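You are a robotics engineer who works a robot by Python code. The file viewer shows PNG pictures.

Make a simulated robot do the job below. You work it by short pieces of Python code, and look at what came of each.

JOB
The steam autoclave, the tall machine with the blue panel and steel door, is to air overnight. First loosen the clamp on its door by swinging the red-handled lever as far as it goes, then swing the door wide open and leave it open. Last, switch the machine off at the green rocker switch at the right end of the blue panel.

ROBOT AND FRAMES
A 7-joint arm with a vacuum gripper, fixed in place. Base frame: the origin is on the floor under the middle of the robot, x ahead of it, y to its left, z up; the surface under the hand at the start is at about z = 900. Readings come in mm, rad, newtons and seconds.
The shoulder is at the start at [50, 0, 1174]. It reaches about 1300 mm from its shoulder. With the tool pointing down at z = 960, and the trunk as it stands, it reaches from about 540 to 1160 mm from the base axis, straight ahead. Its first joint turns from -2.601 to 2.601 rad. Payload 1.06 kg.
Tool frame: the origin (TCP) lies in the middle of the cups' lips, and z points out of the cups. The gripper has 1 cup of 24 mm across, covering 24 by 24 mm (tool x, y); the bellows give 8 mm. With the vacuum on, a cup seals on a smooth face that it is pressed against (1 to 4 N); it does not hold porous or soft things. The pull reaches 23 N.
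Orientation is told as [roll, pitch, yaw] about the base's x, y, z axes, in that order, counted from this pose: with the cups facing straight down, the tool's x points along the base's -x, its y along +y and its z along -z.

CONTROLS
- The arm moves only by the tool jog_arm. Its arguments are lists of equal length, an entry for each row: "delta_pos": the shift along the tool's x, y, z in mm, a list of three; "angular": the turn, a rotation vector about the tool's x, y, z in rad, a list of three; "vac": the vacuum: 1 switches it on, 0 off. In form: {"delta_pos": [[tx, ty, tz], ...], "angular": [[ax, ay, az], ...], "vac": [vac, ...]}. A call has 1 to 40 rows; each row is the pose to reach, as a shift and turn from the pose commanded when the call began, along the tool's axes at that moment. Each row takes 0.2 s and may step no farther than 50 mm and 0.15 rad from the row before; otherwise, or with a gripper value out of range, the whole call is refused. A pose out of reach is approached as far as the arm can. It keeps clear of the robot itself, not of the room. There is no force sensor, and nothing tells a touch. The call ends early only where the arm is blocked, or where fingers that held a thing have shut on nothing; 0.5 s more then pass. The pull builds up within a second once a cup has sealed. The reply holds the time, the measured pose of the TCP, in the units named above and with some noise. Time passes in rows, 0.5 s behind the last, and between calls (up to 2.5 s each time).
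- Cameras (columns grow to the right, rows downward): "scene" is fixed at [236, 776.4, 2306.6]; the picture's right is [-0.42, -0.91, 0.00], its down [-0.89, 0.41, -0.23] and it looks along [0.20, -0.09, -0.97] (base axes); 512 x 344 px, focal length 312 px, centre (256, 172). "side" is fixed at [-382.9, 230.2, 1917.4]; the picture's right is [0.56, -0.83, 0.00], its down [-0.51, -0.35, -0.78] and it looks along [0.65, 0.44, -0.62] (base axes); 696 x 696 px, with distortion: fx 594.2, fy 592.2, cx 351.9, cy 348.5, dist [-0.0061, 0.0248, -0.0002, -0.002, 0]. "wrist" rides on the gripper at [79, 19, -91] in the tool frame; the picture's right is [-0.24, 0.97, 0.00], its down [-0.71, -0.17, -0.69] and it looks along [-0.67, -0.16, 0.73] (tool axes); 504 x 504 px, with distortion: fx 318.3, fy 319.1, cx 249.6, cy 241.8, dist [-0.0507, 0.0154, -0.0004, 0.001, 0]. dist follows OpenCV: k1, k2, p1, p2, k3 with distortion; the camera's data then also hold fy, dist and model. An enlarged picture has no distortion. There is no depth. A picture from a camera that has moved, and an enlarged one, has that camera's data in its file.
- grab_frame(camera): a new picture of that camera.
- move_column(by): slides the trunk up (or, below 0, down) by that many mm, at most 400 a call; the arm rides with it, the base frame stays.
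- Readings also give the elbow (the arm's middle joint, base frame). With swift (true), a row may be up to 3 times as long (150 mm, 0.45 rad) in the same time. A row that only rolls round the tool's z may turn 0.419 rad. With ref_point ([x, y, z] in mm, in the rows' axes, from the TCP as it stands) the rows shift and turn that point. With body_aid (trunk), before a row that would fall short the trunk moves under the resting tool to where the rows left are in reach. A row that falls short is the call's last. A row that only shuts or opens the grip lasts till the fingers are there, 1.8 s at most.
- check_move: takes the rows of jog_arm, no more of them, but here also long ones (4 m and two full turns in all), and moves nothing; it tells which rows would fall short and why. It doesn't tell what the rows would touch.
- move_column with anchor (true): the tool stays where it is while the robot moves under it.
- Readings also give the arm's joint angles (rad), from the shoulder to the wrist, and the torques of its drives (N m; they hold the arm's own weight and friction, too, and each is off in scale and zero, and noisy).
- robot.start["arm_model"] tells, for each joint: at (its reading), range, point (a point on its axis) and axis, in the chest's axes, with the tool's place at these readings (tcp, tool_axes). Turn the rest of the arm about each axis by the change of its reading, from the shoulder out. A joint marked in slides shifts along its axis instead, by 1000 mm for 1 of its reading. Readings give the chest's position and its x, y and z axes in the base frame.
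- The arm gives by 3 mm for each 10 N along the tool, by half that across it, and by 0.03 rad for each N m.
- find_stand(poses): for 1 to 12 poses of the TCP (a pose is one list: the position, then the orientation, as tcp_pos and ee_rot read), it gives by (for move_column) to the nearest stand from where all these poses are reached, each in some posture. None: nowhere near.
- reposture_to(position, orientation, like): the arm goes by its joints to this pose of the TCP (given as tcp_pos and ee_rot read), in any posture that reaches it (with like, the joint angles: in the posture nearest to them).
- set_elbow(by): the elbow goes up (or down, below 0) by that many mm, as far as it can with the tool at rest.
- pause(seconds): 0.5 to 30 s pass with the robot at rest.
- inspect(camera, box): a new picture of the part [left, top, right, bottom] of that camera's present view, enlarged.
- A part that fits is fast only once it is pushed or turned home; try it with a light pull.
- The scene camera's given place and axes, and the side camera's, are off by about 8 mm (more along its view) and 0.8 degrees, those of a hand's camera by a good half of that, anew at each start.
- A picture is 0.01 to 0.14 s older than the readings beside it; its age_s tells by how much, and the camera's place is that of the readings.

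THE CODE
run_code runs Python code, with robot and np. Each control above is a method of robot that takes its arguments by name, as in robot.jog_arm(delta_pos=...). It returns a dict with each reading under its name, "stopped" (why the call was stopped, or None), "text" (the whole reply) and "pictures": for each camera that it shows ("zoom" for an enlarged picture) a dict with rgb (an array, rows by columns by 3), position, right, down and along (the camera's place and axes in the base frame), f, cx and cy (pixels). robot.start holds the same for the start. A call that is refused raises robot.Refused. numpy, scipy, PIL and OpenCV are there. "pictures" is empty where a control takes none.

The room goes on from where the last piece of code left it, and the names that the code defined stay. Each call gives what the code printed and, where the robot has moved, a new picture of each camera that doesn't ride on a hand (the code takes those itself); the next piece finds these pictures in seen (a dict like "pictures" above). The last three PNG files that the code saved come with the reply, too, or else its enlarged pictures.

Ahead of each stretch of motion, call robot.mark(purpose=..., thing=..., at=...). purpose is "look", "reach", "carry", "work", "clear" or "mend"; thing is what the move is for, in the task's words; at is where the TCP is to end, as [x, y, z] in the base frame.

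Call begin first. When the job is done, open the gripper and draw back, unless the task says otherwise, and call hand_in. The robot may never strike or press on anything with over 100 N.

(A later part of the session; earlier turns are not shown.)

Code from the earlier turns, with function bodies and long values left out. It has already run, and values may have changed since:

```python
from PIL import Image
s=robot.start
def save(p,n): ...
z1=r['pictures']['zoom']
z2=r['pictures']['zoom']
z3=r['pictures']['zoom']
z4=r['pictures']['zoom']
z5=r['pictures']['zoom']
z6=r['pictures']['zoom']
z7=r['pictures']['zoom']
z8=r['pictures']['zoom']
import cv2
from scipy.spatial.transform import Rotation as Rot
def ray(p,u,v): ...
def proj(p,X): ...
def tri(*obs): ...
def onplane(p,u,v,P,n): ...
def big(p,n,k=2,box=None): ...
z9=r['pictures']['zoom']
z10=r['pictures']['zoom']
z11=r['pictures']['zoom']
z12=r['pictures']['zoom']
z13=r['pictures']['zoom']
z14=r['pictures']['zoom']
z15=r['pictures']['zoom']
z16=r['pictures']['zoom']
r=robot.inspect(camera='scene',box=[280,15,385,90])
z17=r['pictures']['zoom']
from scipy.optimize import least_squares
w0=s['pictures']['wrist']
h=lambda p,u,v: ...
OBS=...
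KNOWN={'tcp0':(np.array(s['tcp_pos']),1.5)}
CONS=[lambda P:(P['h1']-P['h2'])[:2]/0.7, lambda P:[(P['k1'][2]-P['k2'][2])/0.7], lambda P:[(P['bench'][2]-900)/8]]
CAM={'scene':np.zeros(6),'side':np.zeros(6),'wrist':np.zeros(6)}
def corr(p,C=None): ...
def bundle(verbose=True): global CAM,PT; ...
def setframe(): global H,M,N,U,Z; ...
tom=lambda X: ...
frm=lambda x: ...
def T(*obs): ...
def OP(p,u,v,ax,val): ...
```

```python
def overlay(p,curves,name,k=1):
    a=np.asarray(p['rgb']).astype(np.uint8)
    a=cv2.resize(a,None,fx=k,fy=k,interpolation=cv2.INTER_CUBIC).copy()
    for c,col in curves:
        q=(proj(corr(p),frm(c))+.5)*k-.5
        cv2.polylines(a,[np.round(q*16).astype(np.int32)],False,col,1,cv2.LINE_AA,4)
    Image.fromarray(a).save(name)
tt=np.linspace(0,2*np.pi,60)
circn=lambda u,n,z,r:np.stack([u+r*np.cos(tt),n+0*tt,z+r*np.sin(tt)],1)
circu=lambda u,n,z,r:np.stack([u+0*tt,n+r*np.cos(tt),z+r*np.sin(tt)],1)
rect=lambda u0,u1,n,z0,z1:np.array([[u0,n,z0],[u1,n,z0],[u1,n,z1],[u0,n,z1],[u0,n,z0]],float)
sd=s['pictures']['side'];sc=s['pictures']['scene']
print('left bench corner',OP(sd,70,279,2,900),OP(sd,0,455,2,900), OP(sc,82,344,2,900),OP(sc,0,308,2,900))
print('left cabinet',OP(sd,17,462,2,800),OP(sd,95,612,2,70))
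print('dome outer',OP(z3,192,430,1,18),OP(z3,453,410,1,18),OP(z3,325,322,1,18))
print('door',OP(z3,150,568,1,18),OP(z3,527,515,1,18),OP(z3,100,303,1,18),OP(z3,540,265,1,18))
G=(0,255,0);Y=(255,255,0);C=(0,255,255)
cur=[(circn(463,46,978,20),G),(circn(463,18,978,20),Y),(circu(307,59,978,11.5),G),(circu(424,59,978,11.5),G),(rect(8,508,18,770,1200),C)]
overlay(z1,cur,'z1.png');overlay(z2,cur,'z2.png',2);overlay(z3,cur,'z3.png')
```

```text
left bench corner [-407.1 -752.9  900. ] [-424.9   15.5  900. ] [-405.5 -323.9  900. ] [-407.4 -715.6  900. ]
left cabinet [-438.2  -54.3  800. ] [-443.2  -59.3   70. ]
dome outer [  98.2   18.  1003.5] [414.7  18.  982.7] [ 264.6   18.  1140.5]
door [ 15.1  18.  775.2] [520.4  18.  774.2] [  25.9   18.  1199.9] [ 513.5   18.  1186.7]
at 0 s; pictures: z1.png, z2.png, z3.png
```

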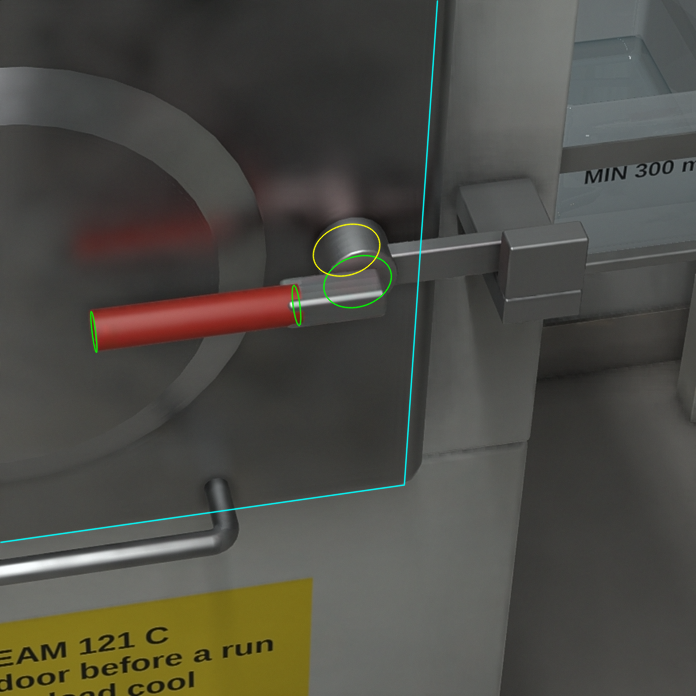

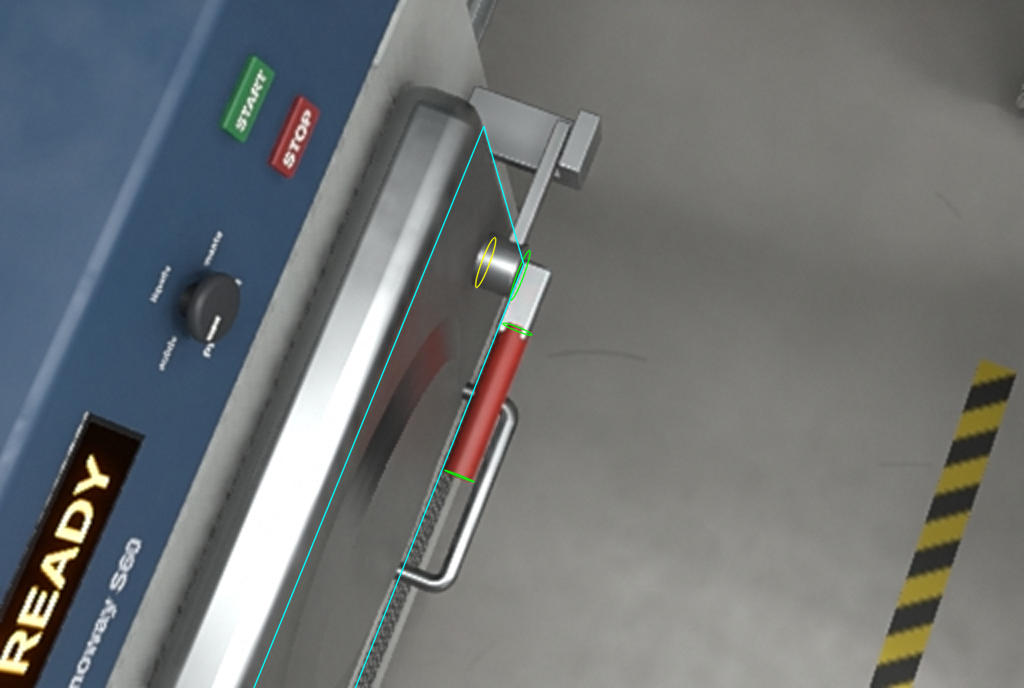

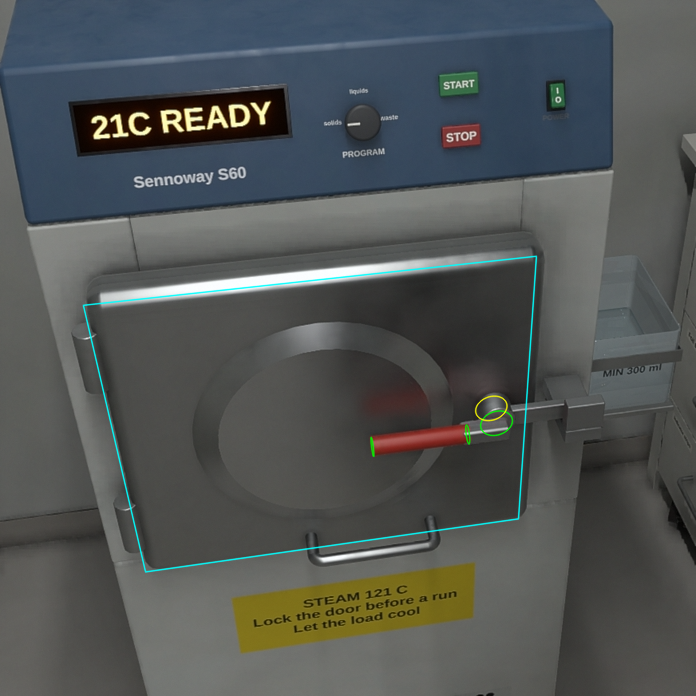

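```python
R0=np.diag([-1.,1,-1])
def rot_of(e): return Rot.from_euler('xyz',e).as_matrix()@R0
def eul_of(R): return Rot.from_matrix(R@R0).as_euler('xyz')
am=s['arm_model']
def fk(q,cz=1173.6,pts=False):
    R=np.eye(3);t=np.zeros(3);J=[]
    for i in range(7):
        a=np.array(am['axis'][i]);a=a/np.linalg.norm(a);p=np.array(am['point'][i]);d=q[i]-am['at'][i]
        J.append((R@p+t+[0,0,cz],R@a))
        if am['slides'][i]: t=t+R@(a*1000*d)
        else:
            Ri=Rot.from_rotvec(a*d).as_matrix();t=t+R@(p-Ri@p);R=R@Ri
    P=R@np.array(am['tcp'])+t+[0,0,cz];RR=R@np.array(am['tool_axes']).T
    return (P,RR,J) if pts else (P,RR)
def ik(P,R,q0,cz=1173.6):
    ex=lambda x:np.array([x[0],x[1],x[2],x[2],x[3],x[4],x[5]])
    def f(x):
        p,r=fk(ex(x),cz);return np.r_[(p-P)/300,Rot.from_matrix(r@R.T).as_rotvec()]
    x=least_squares(f,[q0[0],q0[1],(q0[2]+q0[3])/2,q0[4],q0[5],q0[6]]).x
    return ex(x)
def toolR(zm,xm):
    z=M@np.array(zm,float);z/=np.linalg.norm(z);x=M@np.array(xm,float);x-=z*(x@z);x/=np.linalg.norm(x)
    return np.stack([x,np.cross(z,x),z],1)
cmdP=np.array(s['tcp_pos'],float);cmdR=rot_of(s['ee_rot']);last=s;LOG=[]
def rows(poses):
    return [list(map(float,cmdR.T@(P-cmdP))) for P,R in poses],[list(map(float,Rot.from_matrix(cmdR.T@R).as_rotvec())) for P,R in poses]
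def preview(poses,every=1):
    q=np.array(last['joint angles']);pp,pr=cmdP,cmdR
    for i,(P,R) in enumerate(poses):
        q=ik(P,R,q,last['chest position'][2])
        if i%every==0 or i==len(poses)-1: print(i,tom(P).round(0),'W',tom(P-193*R[:,2]).round(0),q.round(2),round(np.linalg.norm(P-pp),1),round(Rot.from_matrix(pr.T@R).magnitude(),3))
        pp,pr=P,R
    d,a=rows(poses);print(robot.check_move(delta_pos=d,angular=a,vac=[0]*len(d))['text'])
def go(poses,vac=0,quiet=False):
    global cmdP,cmdR,last
    d,a=rows(poses);v=vac if isinstance(vac,list) else [vac]*len(d)
    r=robot.jog_arm(delta_pos=d,angular=a,vac=v);last=r;LOG.append(r)
    P,R=poses[-1];mp=np.array(r['tcp_pos']);mr=rot_of(r['ee_rot'])
    if not quiet: print(r['text'])
    print('stopped',r['stopped'],'| at',tom(mp).round(1),'lag',((mp-P)@M).round(1),'rot',(Rot.from_matrix(mr@R.T).as_rotvec()@M).round(3),'tau',r['joint torques'])
    if r['stopped']: cmdP,cmdR=mp,mr
    else: cmdP,cmdR=np.array(P,float),R
    return r
def ease(n,a=0.25):
    t=np.linspace(0,1,2001);v=np.minimum(1,np.minimum(t,1-t)/a);v=np.sin(v*np.pi/2);c=np.cumsum(v);c/=c[-1]
    return np.interp(np.arange(1,n+1)/n,t,c)
def bez(pts,t):
    p=[np.array(x,float) for x in pts]
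    while len(p)>1: p=[(1-t)*a+t*b for a,b in zip(p,p[1:])]
    return p[0]
def bezs(pts,ss):
    t=np.linspace(0,1,400);c=np.array([bez(pts,x) for x in t]);l=np.r_[0,np.cumsum(np.linalg.norm(np.diff(c,axis=0),axis=1))]
    return [bez(pts,np.interp(x*l[-1],l,t)) for x in ss]
def slerp(Ra,Rb,t): return Ra@Rot.from_rotvec(t*Rot.from_matrix(Ra.T@Rb).as_rotvec()).as_matrix()
RL=toolR([0,-1,0],[-1,0,0.3])
print('camera offset',(RL@[79,19,-91])@M,'turn',Rot.from_matrix(cmdR.T@RL).magnitude())
ss=ease(24)
pa=bezs([tom(cmdP),[900,260,1160],[350,300,1060],[335,120,1025]],ss)
path1=[(frm(p),slerp(cmdR,RL,t)) for p,t in zip(pa,ss)]
preview(path1)
```

```text
camera offset [-70.209  91.     40.899] turn 1.8345394655533855
0 [1166.  187. 1131.] W [1167.  188. 1324.] [-0.17  1.74  0.21  0.21  0.01 -1.73  0.18] 6.1 0.012
1 [1149.  191. 1132.] W [1153.  198. 1325.] [-0.18  1.74  0.2   0.2   0.04 -1.73  0.21] 17.6 0.036
2 [1122.  198. 1134.] W [1131.  213. 1326.] [-0.19  1.75  0.19  0.19  0.08 -1.71  0.25] 28.0 0.057
3 [1087.  206. 1135.] W [1101.  232. 1326.] [-0.21  1.76  0.17  0.17  0.14 -1.68  0.31] 36.4 0.074
4 [1045.  214. 1136.] W [1066.  254. 1323.] [-0.23  1.76  0.15  0.15  0.2  -1.64  0.38] 42.4 0.086
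5 [1000.  221. 1135.] W [1027.  276. 1318.] [-0.26  1.77  0.13  0.13  0.26 -1.58  0.45] 45.5 0.092
6 [ 955.  228. 1133.] W [ 986.  297. 1310.] [-0.3   1.77  0.11  0.11  0.32 -1.52  0.53] 46.0 0.093
7 [ 909.  234. 1130.] W [ 945.  316. 1301.] [-0.34  1.76  0.1   0.1   0.36 -1.44  0.6 ] 46.0 0.093
8 [ 864.  239. 1126.] W [ 903.  335. 1289.] [-0.39  1.75  0.08  0.08  0.4  -1.35  0.68] 46.0 0.093
9 [ 818.  243. 1122.] W [ 859.  352. 1276.] [-0.44  1.74  0.06  0.06  0.43 -1.25  0.75] 46.0 0.093
10 [ 772.  246. 1117.] W [ 815.  367. 1261.] [-0.51  1.72  0.05  0.05  0.44 -1.14  0.83] 46.0 0.093
11 [ 727.  248. 1112.] W [ 770.  381. 1244.] [-0.58  1.7   0.03  0.03  0.44 -1.01  0.92] 46.0 0.093
12 [ 681.  248. 1105.] W [ 724.  392. 1227.] [-0.66  1.67  0.02  0.02  0.43 -0.87  1.02] 46.0 0.093
13 [ 636.  248. 1099.] W [ 677.  402. 1207.] [-0.75  1.64  0.01  0.01  0.38 -0.72  1.14] 46.0 0.093
14 [ 590.  245. 1091.] W [ 629.  408. 1187.] [-0.85  1.6   0.01  0.01  0.29 -0.57  1.29] 46.0 0.093
15 [ 545.  241. 1083.] W [ 581.  412. 1166.] [-0.94  1.55  0.01  0.01  0.12 -0.43  1.53] 46.0 0.093
16 [ 501.  234. 1075.] W [ 532.  412. 1143.] [-1.04  1.51  0.02  0.02 -0.22 -0.31  1.92] 46.0 0.093
17 [ 457.  224. 1066.] W [ 483.  407. 1120.] [-1.12  1.47  0.03  0.03 -0.78 -0.26  2.54] 46.0 0.093
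18 [ 415.  209. 1056.] W [ 435.  397. 1096.] [-1.2   1.43  0.04  0.04 -1.31 -0.3   3.12] 45.4 0.092
19 [ 379.  190. 1046.] W [ 393.  380. 1072.] [-1.25  1.4   0.06  0.06 -1.62 -0.38  3.47] 42.3 0.086
20 [ 353.  166. 1037.] W [ 362.  358. 1052.] [-1.28  1.38  0.08  0.08 -1.78 -0.46  3.66] 36.2 0.074
21 [ 340.  142. 1030.] W [ 344.  335. 1037.] [-1.29  1.36  0.09  0.09 -1.88 -0.5   3.78] 27.8 0.057
22 [ 336.  126. 1026.] W [ 337.  319. 1028.] [-1.29  1.36  0.1   0.1  -1.93 -0.53  3.84] 17.5 0.036
23 [ 335.  120. 1025.] W [ 335.  313. 1025.] [-1.29  1.35  0.11  0.11 -1.95 -0.54  3.86] 5.9 0.012
would fall short: row 20, 21, 22, 23, 24 (row 20: joint 7 at its end (1 is at the shoulder); short by 44.0 mm and 0.105 rad; another posture of the arm reaches the last pose; with body_aid the robot looks for a place from which the rows are in reach)
at 0 s; pictures: scene, side
```

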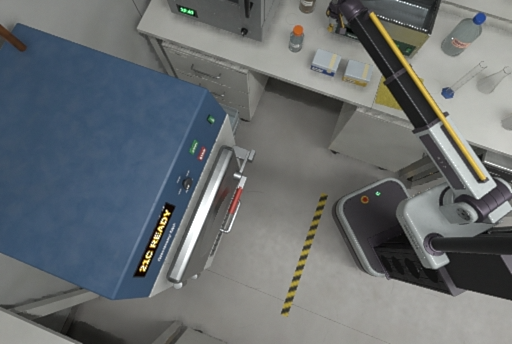

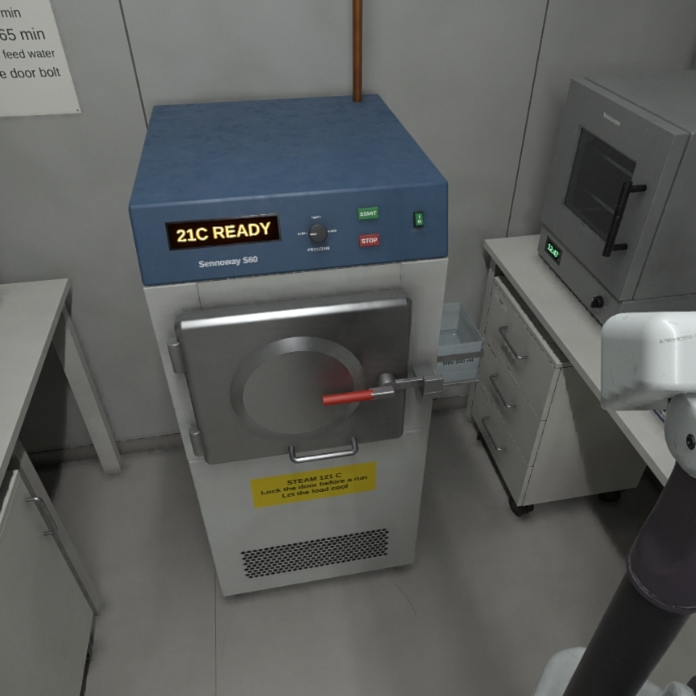

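```python
def armq(W,cz):
    d=W-np.array([50,0,cz]);L=np.linalg.norm(d);e=(L-899.7+419.6)/2000
    return [-np.arctan2(d[1],d[0]),np.pi/2+np.arcsin(d[2]/L),e,e]
def wristpath(Wpts,qa,qb,n,Pend,Rend,wt=None):
    cz=last['chest position'][2];ss=ease(n);out=[]
    for W,t in zip(bezs(Wpts,ss),ss):
        W=frm(W);tw=t if wt is None else wt(t)
        q=np.r_[armq(W,cz),(1-tw)*np.array(qa[4:])+tw*np.array(qb[4:])]
        P,R=fk(q,cz);R=Rot.from_matrix(R).as_matrix();out.append((W+193*R[:,2],R))
    out[-1]=(Pend,Rend);return out
P1=frm([335,125,1027])
qB=ik(P1,RL,[-1.29,1.35,.11,.11,1.19,.54,.72]);print(qB)
W0=tom(cmdP-193*cmdR[:,2]);W1=tom(P1-193*RL[:,2])
path1=wristpath([W0,[850,330,1260],[400,420,1080],W1],last['joint angles'],qB,28,P1,RL)
preview(path1)
```

```text
[-1.289  1.356  0.104  0.104  1.199  0.54   0.718]
0 [1168.  184. 1129.] W [1168.  187. 1322.] [-0.17  1.74  0.21  0.21  0.01 -1.73  0.17] 3.9 0.013
1 [1157.  183. 1127.] W [1156.  192. 1320.] [-0.18  1.74  0.2   0.2   0.02 -1.69  0.18] 11.6 0.037
2 [1139.  180. 1124.] W [1136.  201. 1316.] [-0.19  1.74  0.19  0.19  0.05 -1.64  0.19] 18.9 0.059
3 [1113.  176. 1120.] W [1111.  211. 1310.] [-0.21  1.73  0.18  0.18  0.09 -1.57  0.21] 25.7 0.078
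4 [1082.  171. 1117.] W [1080.  224. 1303.] [-0.24  1.73  0.17  0.17  0.13 -1.49  0.23] 31.7 0.092
5 [1046.  166. 1115.] W [1045.  237. 1294.] [-0.27  1.72  0.15  0.15  0.18 -1.39  0.25] 36.3 0.102
6 [1007.  161. 1114.] W [1008.  250. 1284.] [-0.3   1.72  0.14  0.14  0.23 -1.29  0.28] 39.4 0.106
7 [ 967.  156. 1114.] W [ 971.  263. 1274.] [-0.34  1.71  0.12  0.12  0.29 -1.19  0.3 ] 40.7 0.105
8 [ 926.  153. 1114.] W [ 934.  275. 1264.] [-0.38  1.7   0.11  0.11  0.34 -1.09  0.33] 41.6 0.104
9 [ 883.  151. 1116.] W [ 897.  287. 1252.] [-0.42  1.69  0.1   0.1   0.39 -1.    0.35] 42.3 0.102
10 [ 841.  150. 1118.] W [ 860.  297. 1241.] [-0.47  1.67  0.08  0.08  0.44 -0.9   0.37] 42.7 0.1
11 [ 798.  150. 1120.] W [ 823.  308. 1229.] [-0.52  1.66  0.07  0.07  0.49 -0.8   0.4 ] 42.9 0.098
12 [ 755.  152. 1121.] W [ 785.  317. 1216.] [-0.58  1.64  0.06  0.06  0.55 -0.7   0.42] 42.9 0.096
13 [ 712.  155. 1122.] W [ 748.  326. 1204.] [-0.64  1.62  0.06  0.06  0.6  -0.6   0.45] 42.6 0.094
14 [ 671.  158. 1122.] W [ 710.  334. 1191.] [-0.7   1.6   0.05  0.05  0.65 -0.5   0.47] 42.1 0.091
15 [ 629.  162. 1121.] W [ 673.  341. 1177.] [-0.76  1.58  0.04  0.04  0.7  -0.4   0.49] 41.3 0.089
16 [ 589.  166. 1118.] W [ 636.  348. 1163.] [-0.83  1.55  0.04  0.04  0.76 -0.3   0.52] 40.3 0.087
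17 [ 551.  169. 1114.] W [ 598.  353. 1149.] [-0.9   1.53  0.04  0.04  0.81 -0.2   0.54] 39.2 0.084
18 [ 513.  172. 1108.] W [ 561.  357. 1134.] [-0.96  1.5   0.04  0.04  0.86 -0.1   0.56] 37.9 0.082
19 [ 478.  174. 1100.] W [ 523.  360. 1119.] [-1.03  1.47  0.04  0.04  0.88 -0.    0.62] 36.6 0.08
20 [ 444.  174. 1091.] W [ 486.  362. 1103.] [-1.09  1.45  0.05  0.05  0.97  0.1   0.61] 35.3 0.079
21 [ 412.  172. 1079.] W [ 449.  361. 1087.] [-1.15  1.42  0.06  0.06  1.02  0.2   0.64] 33.7 0.078
22 [ 384.  167. 1067.] W [ 415.  357. 1072.] [-1.2   1.4   0.07  0.07  1.07  0.29  0.66] 30.9 0.075
23 [ 362.  159. 1054.] W [ 385.  350. 1057.] [-1.24  1.38  0.08  0.08  1.11  0.37  0.68] 26.8 0.07
24 [ 346.  148. 1043.] W [ 361.  341. 1044.] [-1.27  1.37  0.09  0.09  1.15  0.44  0.7 ] 21.9 0.062
25 [ 338.  137. 1034.] W [ 345.  330. 1035.] [-1.28  1.36  0.1   0.1   1.18  0.5   0.71] 16.5 0.052
26 [ 335.  128. 1029.] W [ 337.  321. 1029.] [-1.29  1.36  0.1   0.1   1.19  0.53  0.72] 10.7 0.035
27 [ 335.  125. 1027.] W [ 335.  318. 1027.] [-1.29  1.36  0.1   0.1   1.2   0.54  0.72] 3.8 0.012
every row is in reach
at 0 s; pictures: scene, side
```

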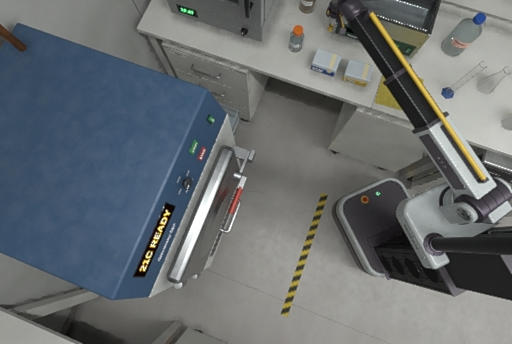

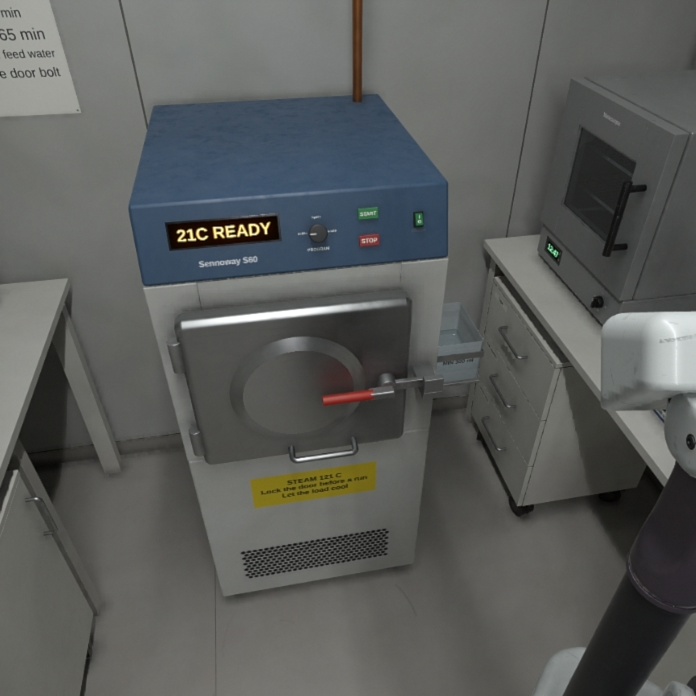

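```python
robot.mark(purpose='reach',thing='red-handled lever',at=list(map(float,P1)))
r=go(path1)
def grab(c):
    p=robot.grab_frame(camera=c)['pictures'][c];p['cam']=c;return p
def zoom(c,box):
    p=robot.inspect(camera=c,box=[int(round(b)) for b in box])['pictures']['zoom'];p['cam']=c;return p
def zat(c,X,w):
    base=s['pictures'][c];u,v=proj(corr(base),X)[0];hh,ww=base['rgb'].shape[:2];h2=w*hh/ww
    u=np.clip(u,w/2,ww-w/2);v=np.clip(v,h2/2,hh-h2/2)
    return zoom(c,[u-w/2,v-h2/2,u+w/2,v+h2/2])
r1=r
w1=grab('wrist');big(w1,'z1.png')
a1=zat('side',frm([390,90,1010]),130);save(a1,'z2.png')
b1=zat('scene',frm([390,90,1010]),100);big(b1,'z3.png')
print(proj(corr(a1),r['tcp_pos']),proj(corr(b1),r['tcp_pos'])*2+.5)
```

```text
t: 6.0
tcp_pos: [373.0, 783.0, 1026.8]
ee_rot: [1.57, 0.291, -0.78]
joint angles: [-1.288, 1.356, 0.087, 0.12, 1.197, 0.538, 0.719]
joint torques: [-1.22, 19.25, -8.2, -6.2, -0.18, 0.07, 0.12]
elbow: [209.8, 552.8, 1047.6]
joints allow a turn about the tool's z of: [2.269, -3.665]
trunk travel left (down, up): [-669.0, 41.0]
chest position: [-0.5, 0.6, 1173.6]
chest axes: [[1.0, 0.0, 0.0], [0.0, 1.0, -0.0002], [0.0, 0.0002, 1.0]]
stopped None | at [ 335.3  125.4 1026.8] lag [ 0.3  0.4 -0.2] rot [-0.001  0.     0.001] tau [-1.22, 19.25, -8.2, -6.2, -0.18, 0.07, 0.12]
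[[233.238 393.625]] [[545.124 496.796]]
at 6 s; pictures: scene, side, z1.png, z2.png, z3.png
```

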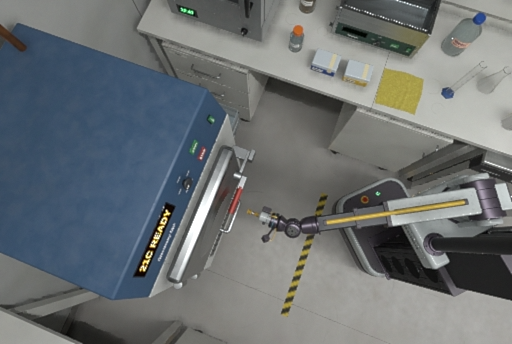

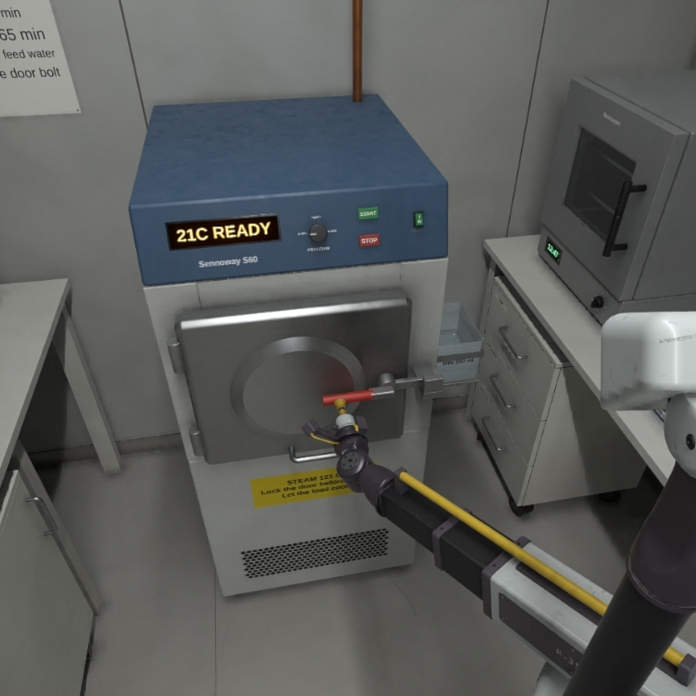

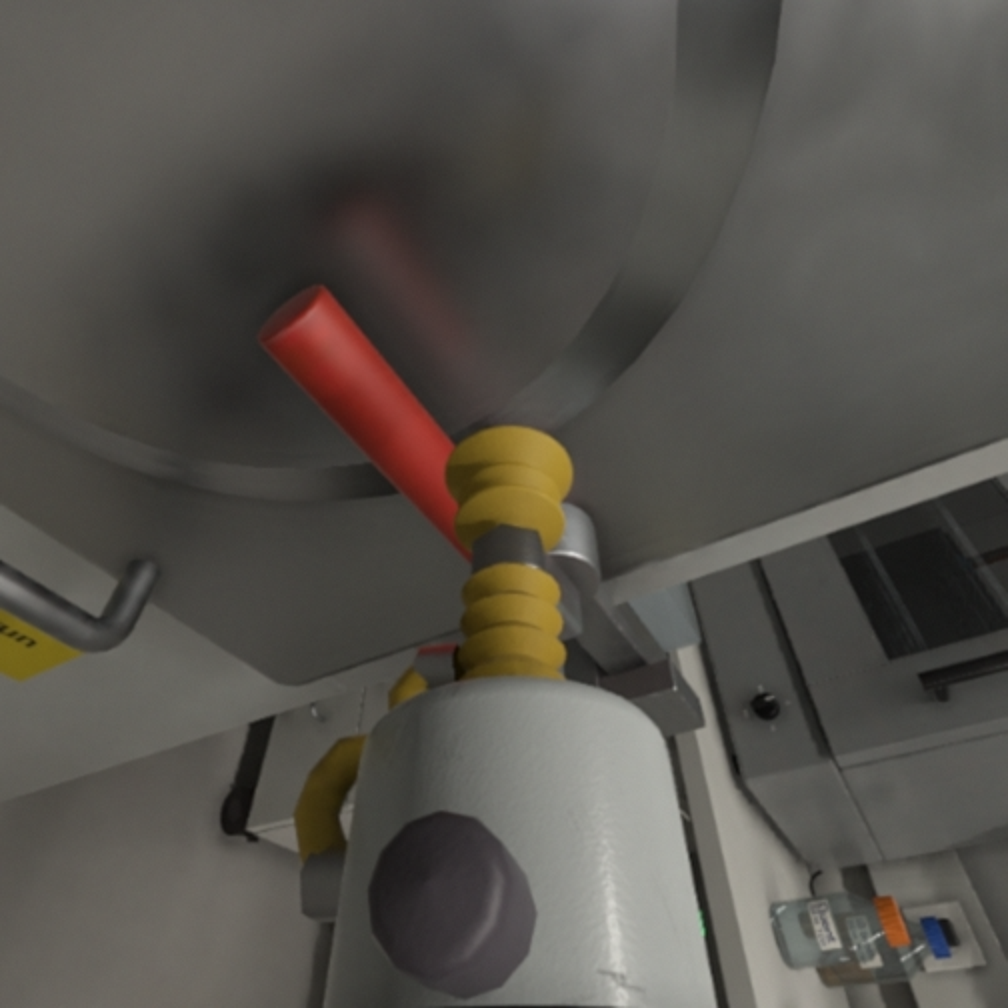

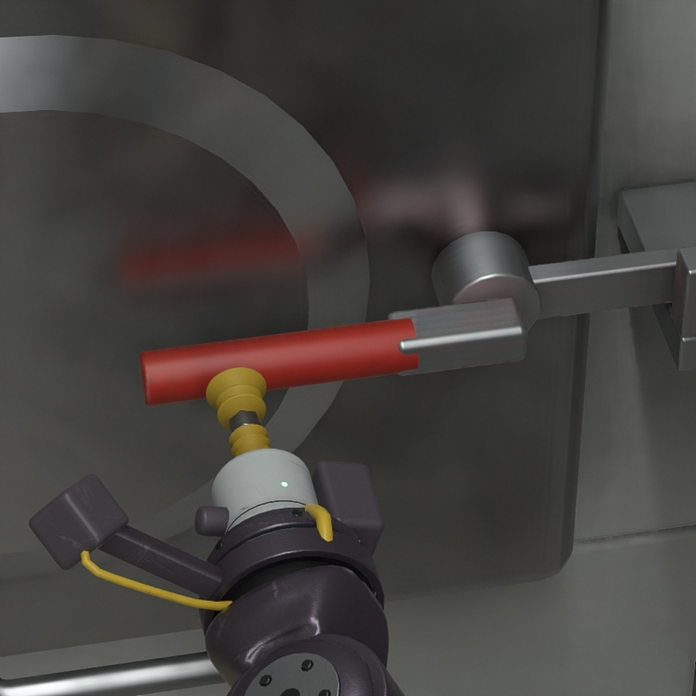

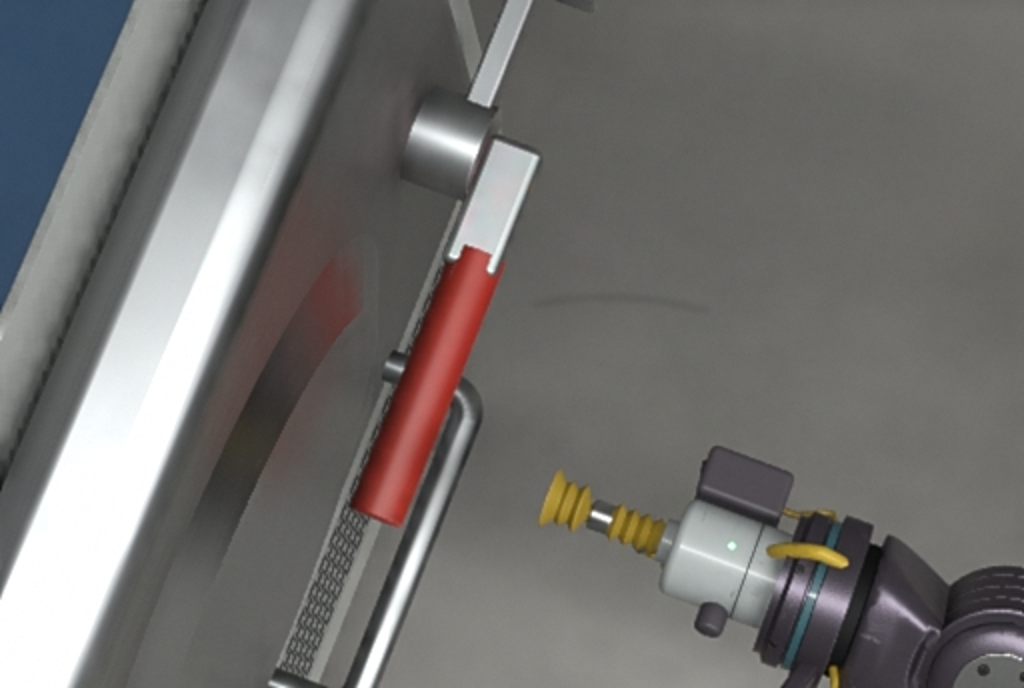

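```python
OBS['tcp1']=[(a1,236,391),h(b1,551,498),h(w1,510,472)];KNOWN['tcp1']=(np.array(r1['tcp_pos']),0.8)
OBS['hend']=[(a1,143,378),h(b1,378,516),h(w1,292,313)]
OBS['pullR']=[(z1,217,487),h(b1,390,364),h(w1,144,574)]
OBS['lv1']=[(a1,521,329),h(b1,539,155)];OBS['lv2']=[(a1,510,299),h(b1,496,138)]
OBS['k1'].append(h(w1,703,726));OBS['k2'].append(h(w1,675,686))
OBS['ocorner']=[(z15,597,311),h(z16,893,194)]
bundle();setframe()
for n in ['hend','pullR','lv1','lv2','k1','O','I','tcp1']: print(n,tom(PT[n]).round(1))
def fitcirc(obs,x0):
    def f(x):
        out=[]
        for p,u,v in obs:
            o,d=ray(corr(p),u,v);o=tom(o);d=d@M;q=o+d*(x[1]-o[1])/d[1]
            out.append((np.hypot(q[0]-x[0],q[2]-x[2])-x[3])*abs(d[1]))
        return out
    so=least_squares(f,x0);return so.x.round(1),np.round(so.fun,1)
inner=[(z11,455,375),(z11,690,196),(z11,660,517),(z1,219,270),(z1,20,124),(a1,308,300),h(w1,677,100),h(w1,619,272),h(w1,560,355),h(w1,280,469),h(w1,150,445)]
outer=[(z11,403,360),(z11,680,142),(z11,640,535),(z1,266,250),(z1,20,67),(a1,369,270),h(w1,779,20),h(w1,672,315),h(w1,610,385),h(w1,300,500),h(w1,160,479)]
print(fitcirc(inner,[260,28,980,130]));print(fitcirc(outer,[260,16,980,158]))
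```

```text
scene [-11.195  -0.73    9.655] [-0.509 -0.86  -0.24 ]
side [-2.02   0.693 -6.734] [ 0.049 -0.069  0.085]
wrist [-1.967 -0.643 -2.6  ] [0.213 0.063 0.387]
k1 [603.8 646.  998.1] [1.4 1.  1.6] [0.5, 0.4, 0.7]
k2 [571.3 679.1 998.2] [1.4 0.9 1.6] [0.3, 0.3, 0.1]
k3 [613.4 656.2 999.4] [1.6 1.  2.2] [0.1, 0.1]
k4 [676.3 719.9 959.6] [1.9 1.  2.4] [0.2, 0.2]
start [ 588.8  854.9 1369.7] [2.  1.4 1.7] [0.9, 0.8]
stop [ 576.3  843.6 1315.1] [1.8 1.3 1.7] [0.4, 0.3]
h1 [ 226.  1111.4 1147.9] [1.6 1.8 2. ] [0.6, 0.6]
h2 [ 225.9 1111.3  879.1] [1.6 1.9 2.6] [0.3, 0.4]
O [ 654.9  767.6 1348.5] [2.  1.3 1.7] [0.3, 0.3]
I [ 658.4  771.1 1356.8] [2.  1.3 1.7] [0.3, 0.3]
swTL [ 658.9  786.1 1364.1] [2.  1.3 1.7] [0.1, 0.1]
swTR [ 673.6  770.9 1364.2] [2.  1.3 1.7] [0.4, 0.3]
swBL [ 651.9  778.8 1332. ] [1.9 1.3 1.7] [0.2, 0.1]
dTL [ 300.6 1153.3 1384.1] [1.9 2.1 2.2] [0.3, 0.2]
dBL [ 288.4 1141.3 1328.8] [1.8 2.  2.2] [0.0, 0.0]
seam [ 305.9 1099.  1258.8] [1.7 1.8 1.8] [1.2, 1.0]
bench [1480.5  924.6  896.6] [6.4 2.  5.3] [0.2, 0.1]
oTL [1440.4  695.6  998.1] [5.5 1.6 4.5] [0.1, 0.1]
oBR [1364.6  618.6  944.6] [4.9 1.6 4.3] [0.0, 0.0]
cap [1040.6  233.  1033. ] [2.3 1.2 2.6] [0.7, 0.6]
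b1 [951.1 162.1 964.5] [2.4 1.6 4.3] [0.0, 0.0]
b2 [898.1 218.5 958.4] [1.8 1.3 3.1] [0.2, 0.2]
b3 [870.3  80.5 963.2] [1.9 2.5 4.8] [0.1, 0.1]
tcp0 [ 924.6  150.8 1129.9] [1.1 0.9 1.2] [0.3, 0.6]
seamR [ 619.3  785.7 1258.6] [1.7 1.2 1.7] [0.4, 0.4]
tcp1 [ 373.1  782.7 1027. ] [0.8 0.7 0.7] [1.0, 0.1, 0.5]
hend [401.  851.6 975.2] [1.4 1.2 1.5] [0.4, 0.1, 0.2]
pullR [488.9 826.4 783.9] [1.9 1.4 2.9] [0.2, 0.5, 0.9]
lv1 [512.5 728.5 983. ] [1.5 1.1 2.1] [0.0, 0.0]
lv2 [526.6 742.4 983.2] [1.6 1.1 2.2] [0.3, 0.3]
ocorner [1119.6  386.8 1031.7] [3.  1.6 3.1] [0.3, 0.3]
H [ 225.962 1111.343    0.   ] U [ 0.707 -0.707  0.   ] -44.99309329056862 N [-0.707 -0.707  0.   ]
hend [307.5  59.9 975.2]
pullR [387.4  15.6 783.9]
lv1 [473.4  68.1 983. ]
lv2 [473.5  48.3 983.2]
k1 [596.2  61.9 998.1]
O [ 546.4  -60.1 1348.5]
I [ 546.4  -65.2 1356.8]
tcp1 [ 336.4  128.4 1027. ]
(array([256.2,  29.2, 976.3, 129.6]), array([-0.4, -0.3,  0.8,  0.2,  0.3,  0.1,  0.4, -0.3, -0.3, -0.1, -0.6]))
(array([256.8,  15.7, 975. , 159.5]), array([ 0.2, -0.3, -0.1,  0.3, -0. ,  0.1, -0.1,  0.3, -0.1, -0.6,  0.3]))
at 6 s; pictures: none, as the robot has not moved
```

```python
PV=np.array([465.5,39,974.5]);RHO=137
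lev=lambda ph,n=39:np.array([PV[0]-RHO*np.cos(np.radians(ph)),n,PV[2]-RHO*np.sin(np.radians(ph))])
pa=bezs([tom(cmdP),[334,80,1018],[334,39,1022],lev(-12)],ease(6))
robot.mark(purpose='reach',thing='red-handled lever',at=list(map(float,frm(pa[-1]))))
r=go([(frm(p),RL) for p in pa],quiet=True)
w2=grab('wrist');save(w2,'z1.png');r2=r
pa=[lev(-12+44*t) for t in ease(10)]
robot.mark(purpose='work',thing='red-handled lever',at=list(map(float,frm(lev(81)))))
if not r['stopped'] and abs(r['joint torques'][5])<1: r=go([(frm(p),RL) for p in pa])
w3=grab('wrist');save(w3,'z1.png');r3=r
a3=zat('side',frm([400,60,950]),150);save(a3,'z2.png')
b3=zat('scene',frm([400,60,950]),100);big(b3,'z3.png')
```

```text
stopped None | at [ 330.3   40.6 1002.1] lag [-1.2  1.6 -0.9] rot [-0.001  0.001  0.004] tau [0.36, 21.31, -8.61, -5.62, -0.15, 0.14, 0.16]
t: 10.0
tcp_pos: [444.4, 836.2, 902.8]
ee_rot: [1.569, 0.291, -0.781]
joint angles: [-1.216, 1.222, 0.141, 0.171, 0.927, 0.543, 1.012]
joint torques: [0.51, 17.4, -11.55, -7.15, 0.08, -0.06, 0.12]
elbow: [277.4, 610.6, 938.0]
joints allow a turn about the tool's z of: [1.92, -4.014]
trunk travel left (down, up): [-669.0, 41.0]
chest position: [-0.7, 0.4, 1173.6]
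chest axes: [[1.0, 0.0002, 0.0001], [-0.0002, 1.0, 0.0], [-0.0001, 0.0, 1.0]]
stopped None | at [349.   40.1 902.8] lag [-0.3  1.1  0.9] rot [-0.002  0.     0.001] tau [0.51, 17.4, -11.55, -7.15, 0.08, -0.06, 0.12]
at 10 s; pictures: scene, side, z1.png, z2.png, z3.png
```

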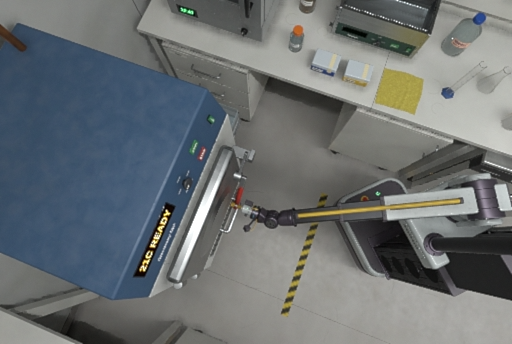

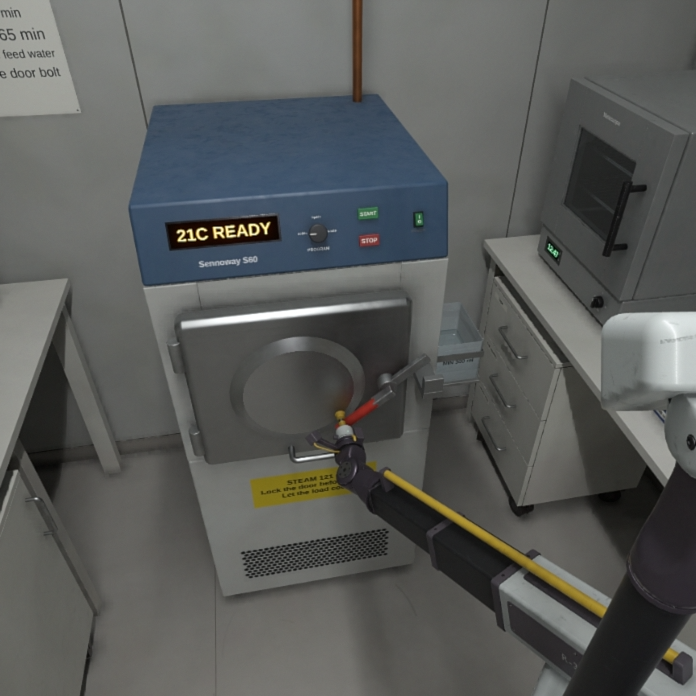

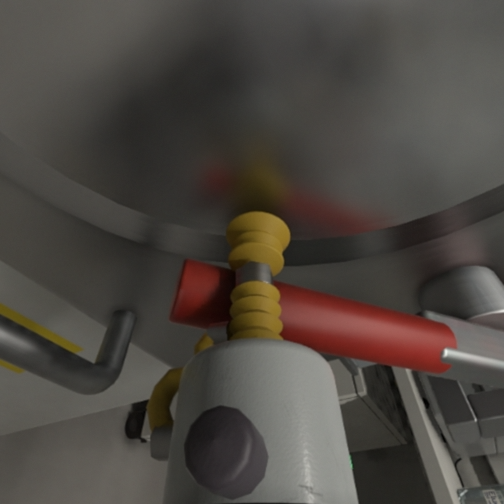

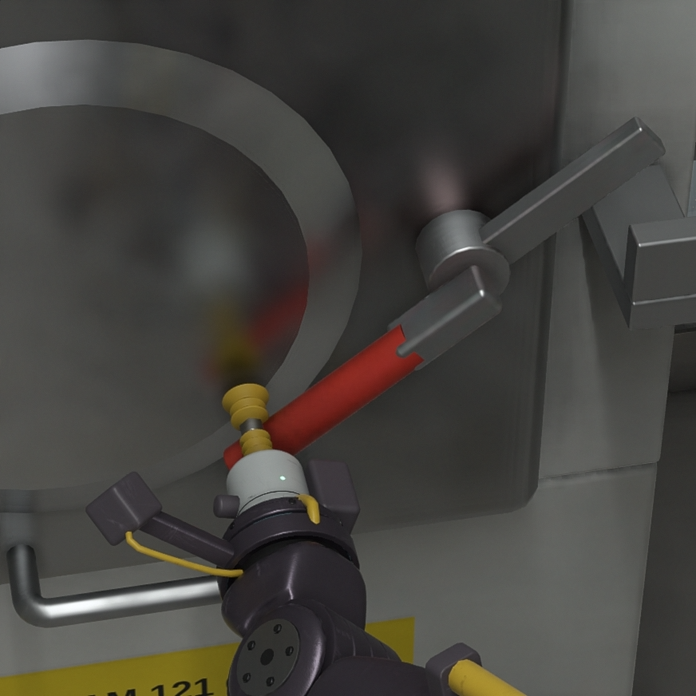

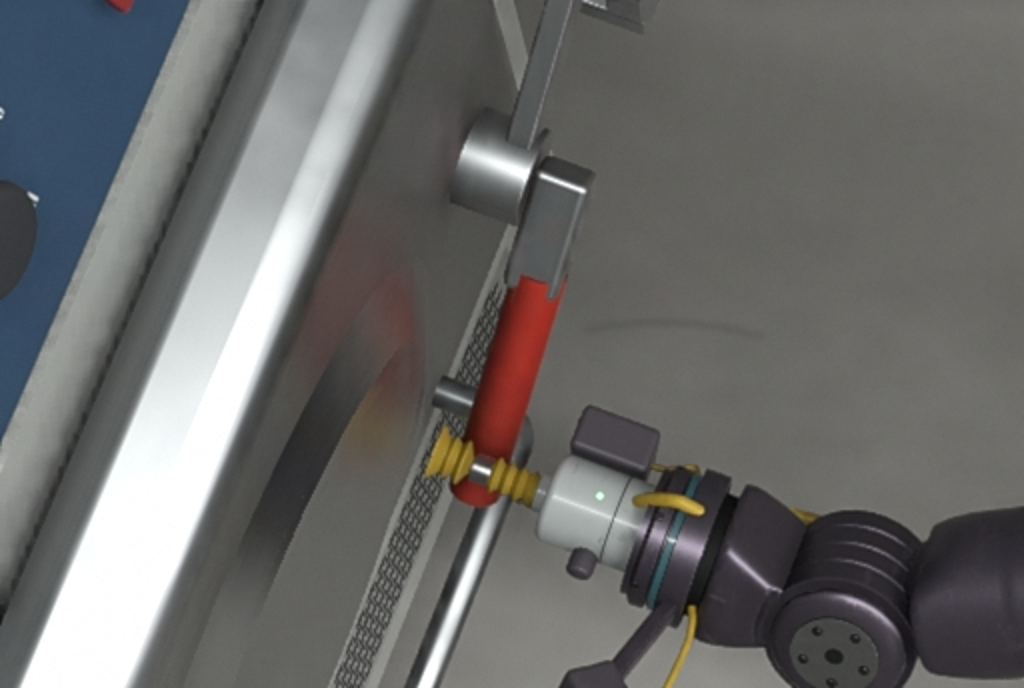

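```python
def levang(p,u,v,n):
    q=OP(p,u,v,1,n);return q,np.degrees(np.arctan2(PV[2]-q[2],PV[0]-q[0]))
print(levang(w3,178,290,59),levang(a3,652,135,42))
robot.mark(purpose='work',thing='red-handled lever',at=list(map(float,frm(lev(83)))))
ph=32
for tg in [39,44,48.5,53,57.5,62,66,70,74,78,82,85]:
    r=go([(frm(lev(tg)),RL)],quiet=True);ph=tg
    tn=np.array([np.sin(np.radians(ph)),0,-np.cos(np.radians(ph))])
    lag=-(tom(r['tcp_pos'])-lev(ph))@tn
    print(ph,'lag',round(lag,1))
    if r['stopped'] or lag>2.8 or abs(r['joint torques'][5])>1.0 or abs(r['joint torques'][4])>0.9: break
w4=grab('wrist');save(w4,'z1.png');r4=r
a4=zat('side',frm([440,60,950]),150);save(a4,'z2.png')
```

```text
(array([344.7,  59. , 873.4]), np.float64(39.926654409314985)) (array([ 558.8,   42. , 1052.9]), np.float64(-139.95966079515256))
stopped None | at [360.1  40.2 889.9] lag [1.1 1.2 1.6] rot [-0.002  0.002  0.001] tau [1.03, 17.65, -12.52, -8.02, -0.03, 0.04, 0.15]
39 lag 0.6
stopped None | at [365.9  41.5 882. ] lag [-1.   2.5  2.7] rot [-0.002  0.     0.001] tau [1.62, 17.26, -13.18, -8.48, 0.01, 0.05, 0.21]
44 lag 2.6
stopped None | at [367.9  40.5 877.9] lag [-6.8  1.5  6. ] rot [-0.002  0.002  0.001] tau [1.68, 17.23, -12.95, -8.3, 0.04, 0.08, 0.11]
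48.5 lag 9.1
at 12 s; pictures: scene, side, z1.png, z2.png
```

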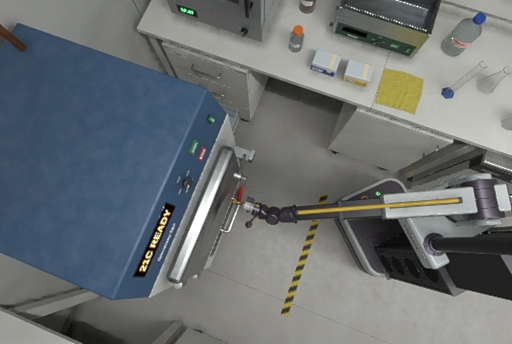

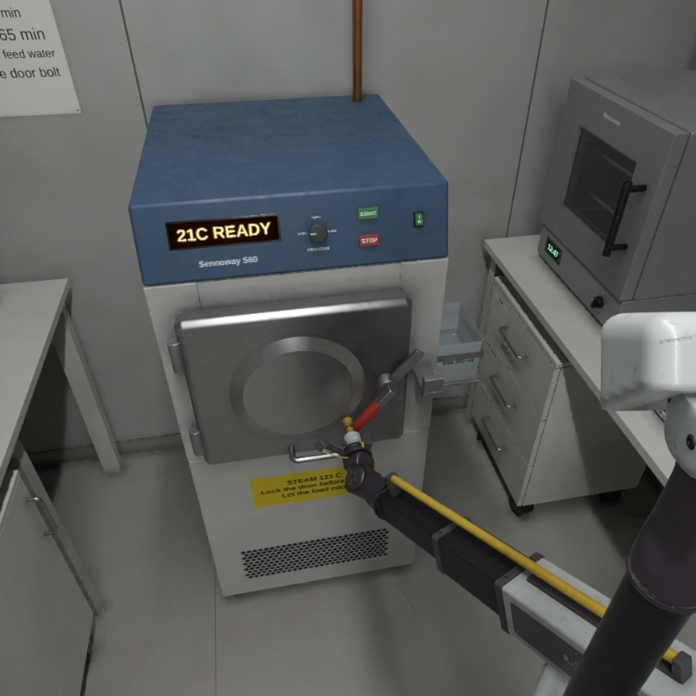

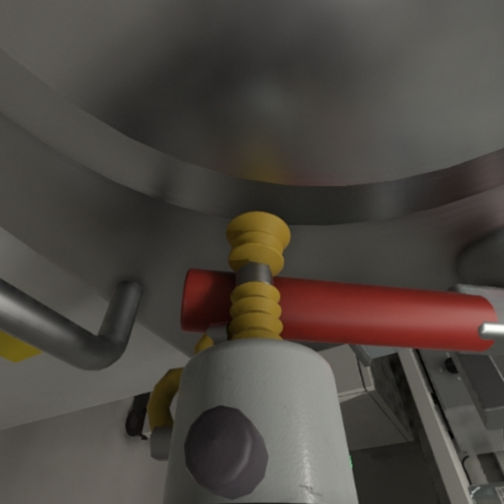

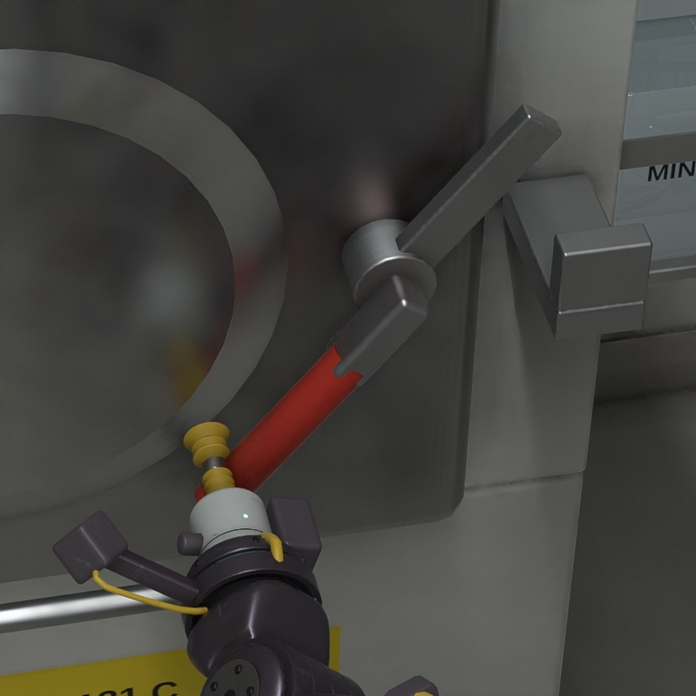

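```python
for x in LOG[-3:]: print(x['text'],'\n')
g=robot.grab_frame(camera='wrist');print(g['text'],g.keys())
r=robot.pause(seconds=0.5);print(r['text']);print(tom(r['tcp_pos']),lev(48.5))
print(levang(w4,185,301,59),levang(a4,546,121,42))
```

```text
t: 10.5
tcp_pos: [452.2, 828.3, 889.9]
ee_rot: [1.569, 0.289, -0.781]
joint angles: [-1.204, 1.204, 0.141, 0.171, 0.887, 0.545, 1.052]
joint torques: [1.03, 17.65, -12.52, -8.02, -0.03, 0.04, 0.15]
elbow: [279.7, 605.4, 925.6]
joints allow a turn about the tool's z of: [1.92, -4.014]
trunk travel left (down, up): [-669.0, 41.0]
chest position: [-0.7, 0.4, 1173.6]
chest axes: [[1.0, 0.0001, 0.0002], [-0.0001, 1.0, 0.0], [-0.0002, 0.0, 1.0]] 

t: 11.1
tcp_pos: [455.4, 823.3, 882.0]
ee_rot: [1.569, 0.291, -0.781]
joint angles: [-1.196, 1.194, 0.141, 0.173, 0.862, 0.545, 1.079]
joint torques: [1.62, 17.26, -13.18, -8.48, 0.01, 0.05, 0.21]
elbow: [284.9, 599.6, 919.9]
joints allow a turn about the tool's z of: [1.92, -4.014]
trunk travel left (down, up): [-669.0, 41.0]
chest position: [-0.8, 0.6, 1173.6]
chest axes: [[1.0, 0.0001, 0.0002], [-0.0001, 1.0, -0.0001], [-0.0002, 0.0001, 1.0]] 

t: 11.7
tcp_pos: [457.5, 822.6, 877.9]
ee_rot: [1.569, 0.289, -0.781]
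joint angles: [-1.192, 1.19, 0.141, 0.173, 0.855, 0.546, 1.086]
joint torques: [1.68, 17.23, -12.95, -8.3, 0.04, 0.08, 0.11]
elbow: [290.4, 597.3, 915.7]
out of reach, approached as far as the arm can: row 1 (row 1: the arm would meet the robot's body; short by 8.0 mm and 0.0 rad)
joints allow a turn about the tool's z of: [1.92, -4.014]
trunk travel left (down, up): [-669.0, 41.0]
chest position: [-0.7, 0.5, 1173.6]
chest axes: [[1.0, 0.0001, 0.0002], [-0.0001, 1.0, 0.0], [-0.0002, 0.0, 1.0]] 

taken dict_keys(['stopped', 'text', 'taken', 'pictures'])
t: 12.2
tcp_pos: [457.6, 822.5, 877.8]
ee_rot: [1.569, 0.289, -0.781]
joint angles: [-1.192, 1.19, 0.141, 0.173, 0.855, 0.546, 1.086]
joint torques: [1.09, 18.18, -12.76, -9.04, 0.18, -0.01, 0.03]
elbow: [290.4, 597.3, 915.7]
trunk travel left (down, up): [-669.0, 41.0]
chest position: [-0.7, 0.5, 1173.6]
chest axes: [[1.0, 0.0, 0.0002], [0.0, 1.0, 0.0], [-0.0002, 0.0, 1.0]]
[368.031  40.495 877.8  ] [374.721  39.    871.893]
(array([368.8,  59. , 847. ]), np.float64(52.82217899466575)) (array([ 540.9,   42. , 1070.5]), np.float64(-128.14668167545847))
at 12 s; pictures: scene, side
```

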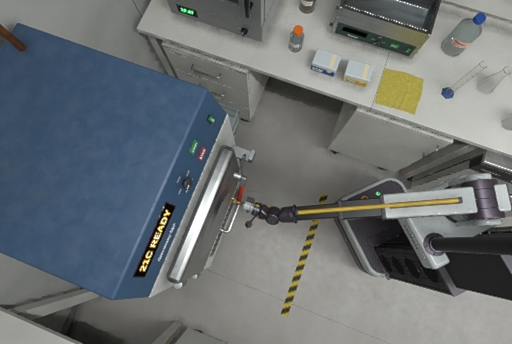

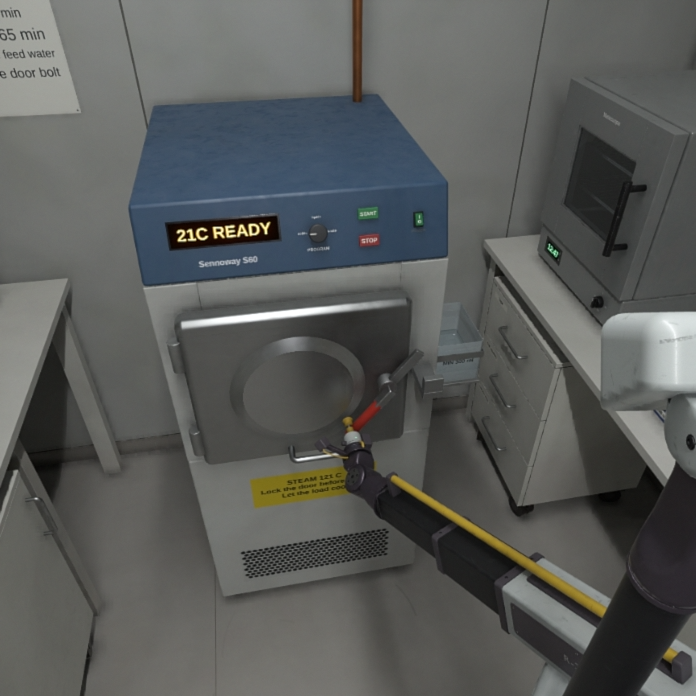

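```python
robot.mark(purpose='work',thing='red-handled lever',at=list(map(float,frm(lev(83)))))
r=robot.move_column(by=-130,anchor=True);print(r['text']);last=r
cmdP=np.array(r['tcp_pos'],float);print(tom(cmdP))
preview([(frm(lev(p)),RL) for p in range(50,115,5)],3)
w5=grab('wrist');save(w5,'z1.png')
```

```text
t: 14.6
tcp_pos: [459.1, 823.1, 878.1]
ee_rot: [1.569, 0.289, -0.781]
joint angles: [-1.192, 1.351, 0.122, 0.152, 1.098, 0.454, 0.808]
joint torques: [-0.48, 20.55, -7.74, -6.44, -0.06, 0.02, 0.04]
elbow: [286.7, 592.4, 901.3]
trunk travel left (down, up): [-539.0, 171.0]
chest position: [-0.2, 0.3, 1042.7]
chest axes: [[1.0, 0.0, 0.0001], [0.0, 1.0, -0.0002], [-0.0001, 0.0002, 1.0]]
[368.667  39.01  878.1  ]
0 [377.  39. 870.] W [378. 232. 870.] [-1.18  1.34  0.14  0.14  1.06  0.45  0.84] 12.2 0.0
3 [408.  39. 850.] W [408. 232. 850.] [-1.14  1.31  0.13  0.13  0.96  0.43  0.95] 12.0 0.0
6 [442.  39. 840.] W [442. 232. 840.] [-1.1   1.29  0.13  0.13  0.86  0.41  1.05] 12.0 0.0
9 [477.  39. 838.] W [478. 232. 838.] [-1.05  1.29  0.13  0.13  0.76  0.38  1.14] 12.0 0.0
12 [512.  39. 846.] W [513. 232. 846.] [-1.    1.29  0.12  0.12  0.67  0.35  1.23] 12.0 0.0
every row is in reach
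at 15 s; pictures: scene, side, z1.png
```

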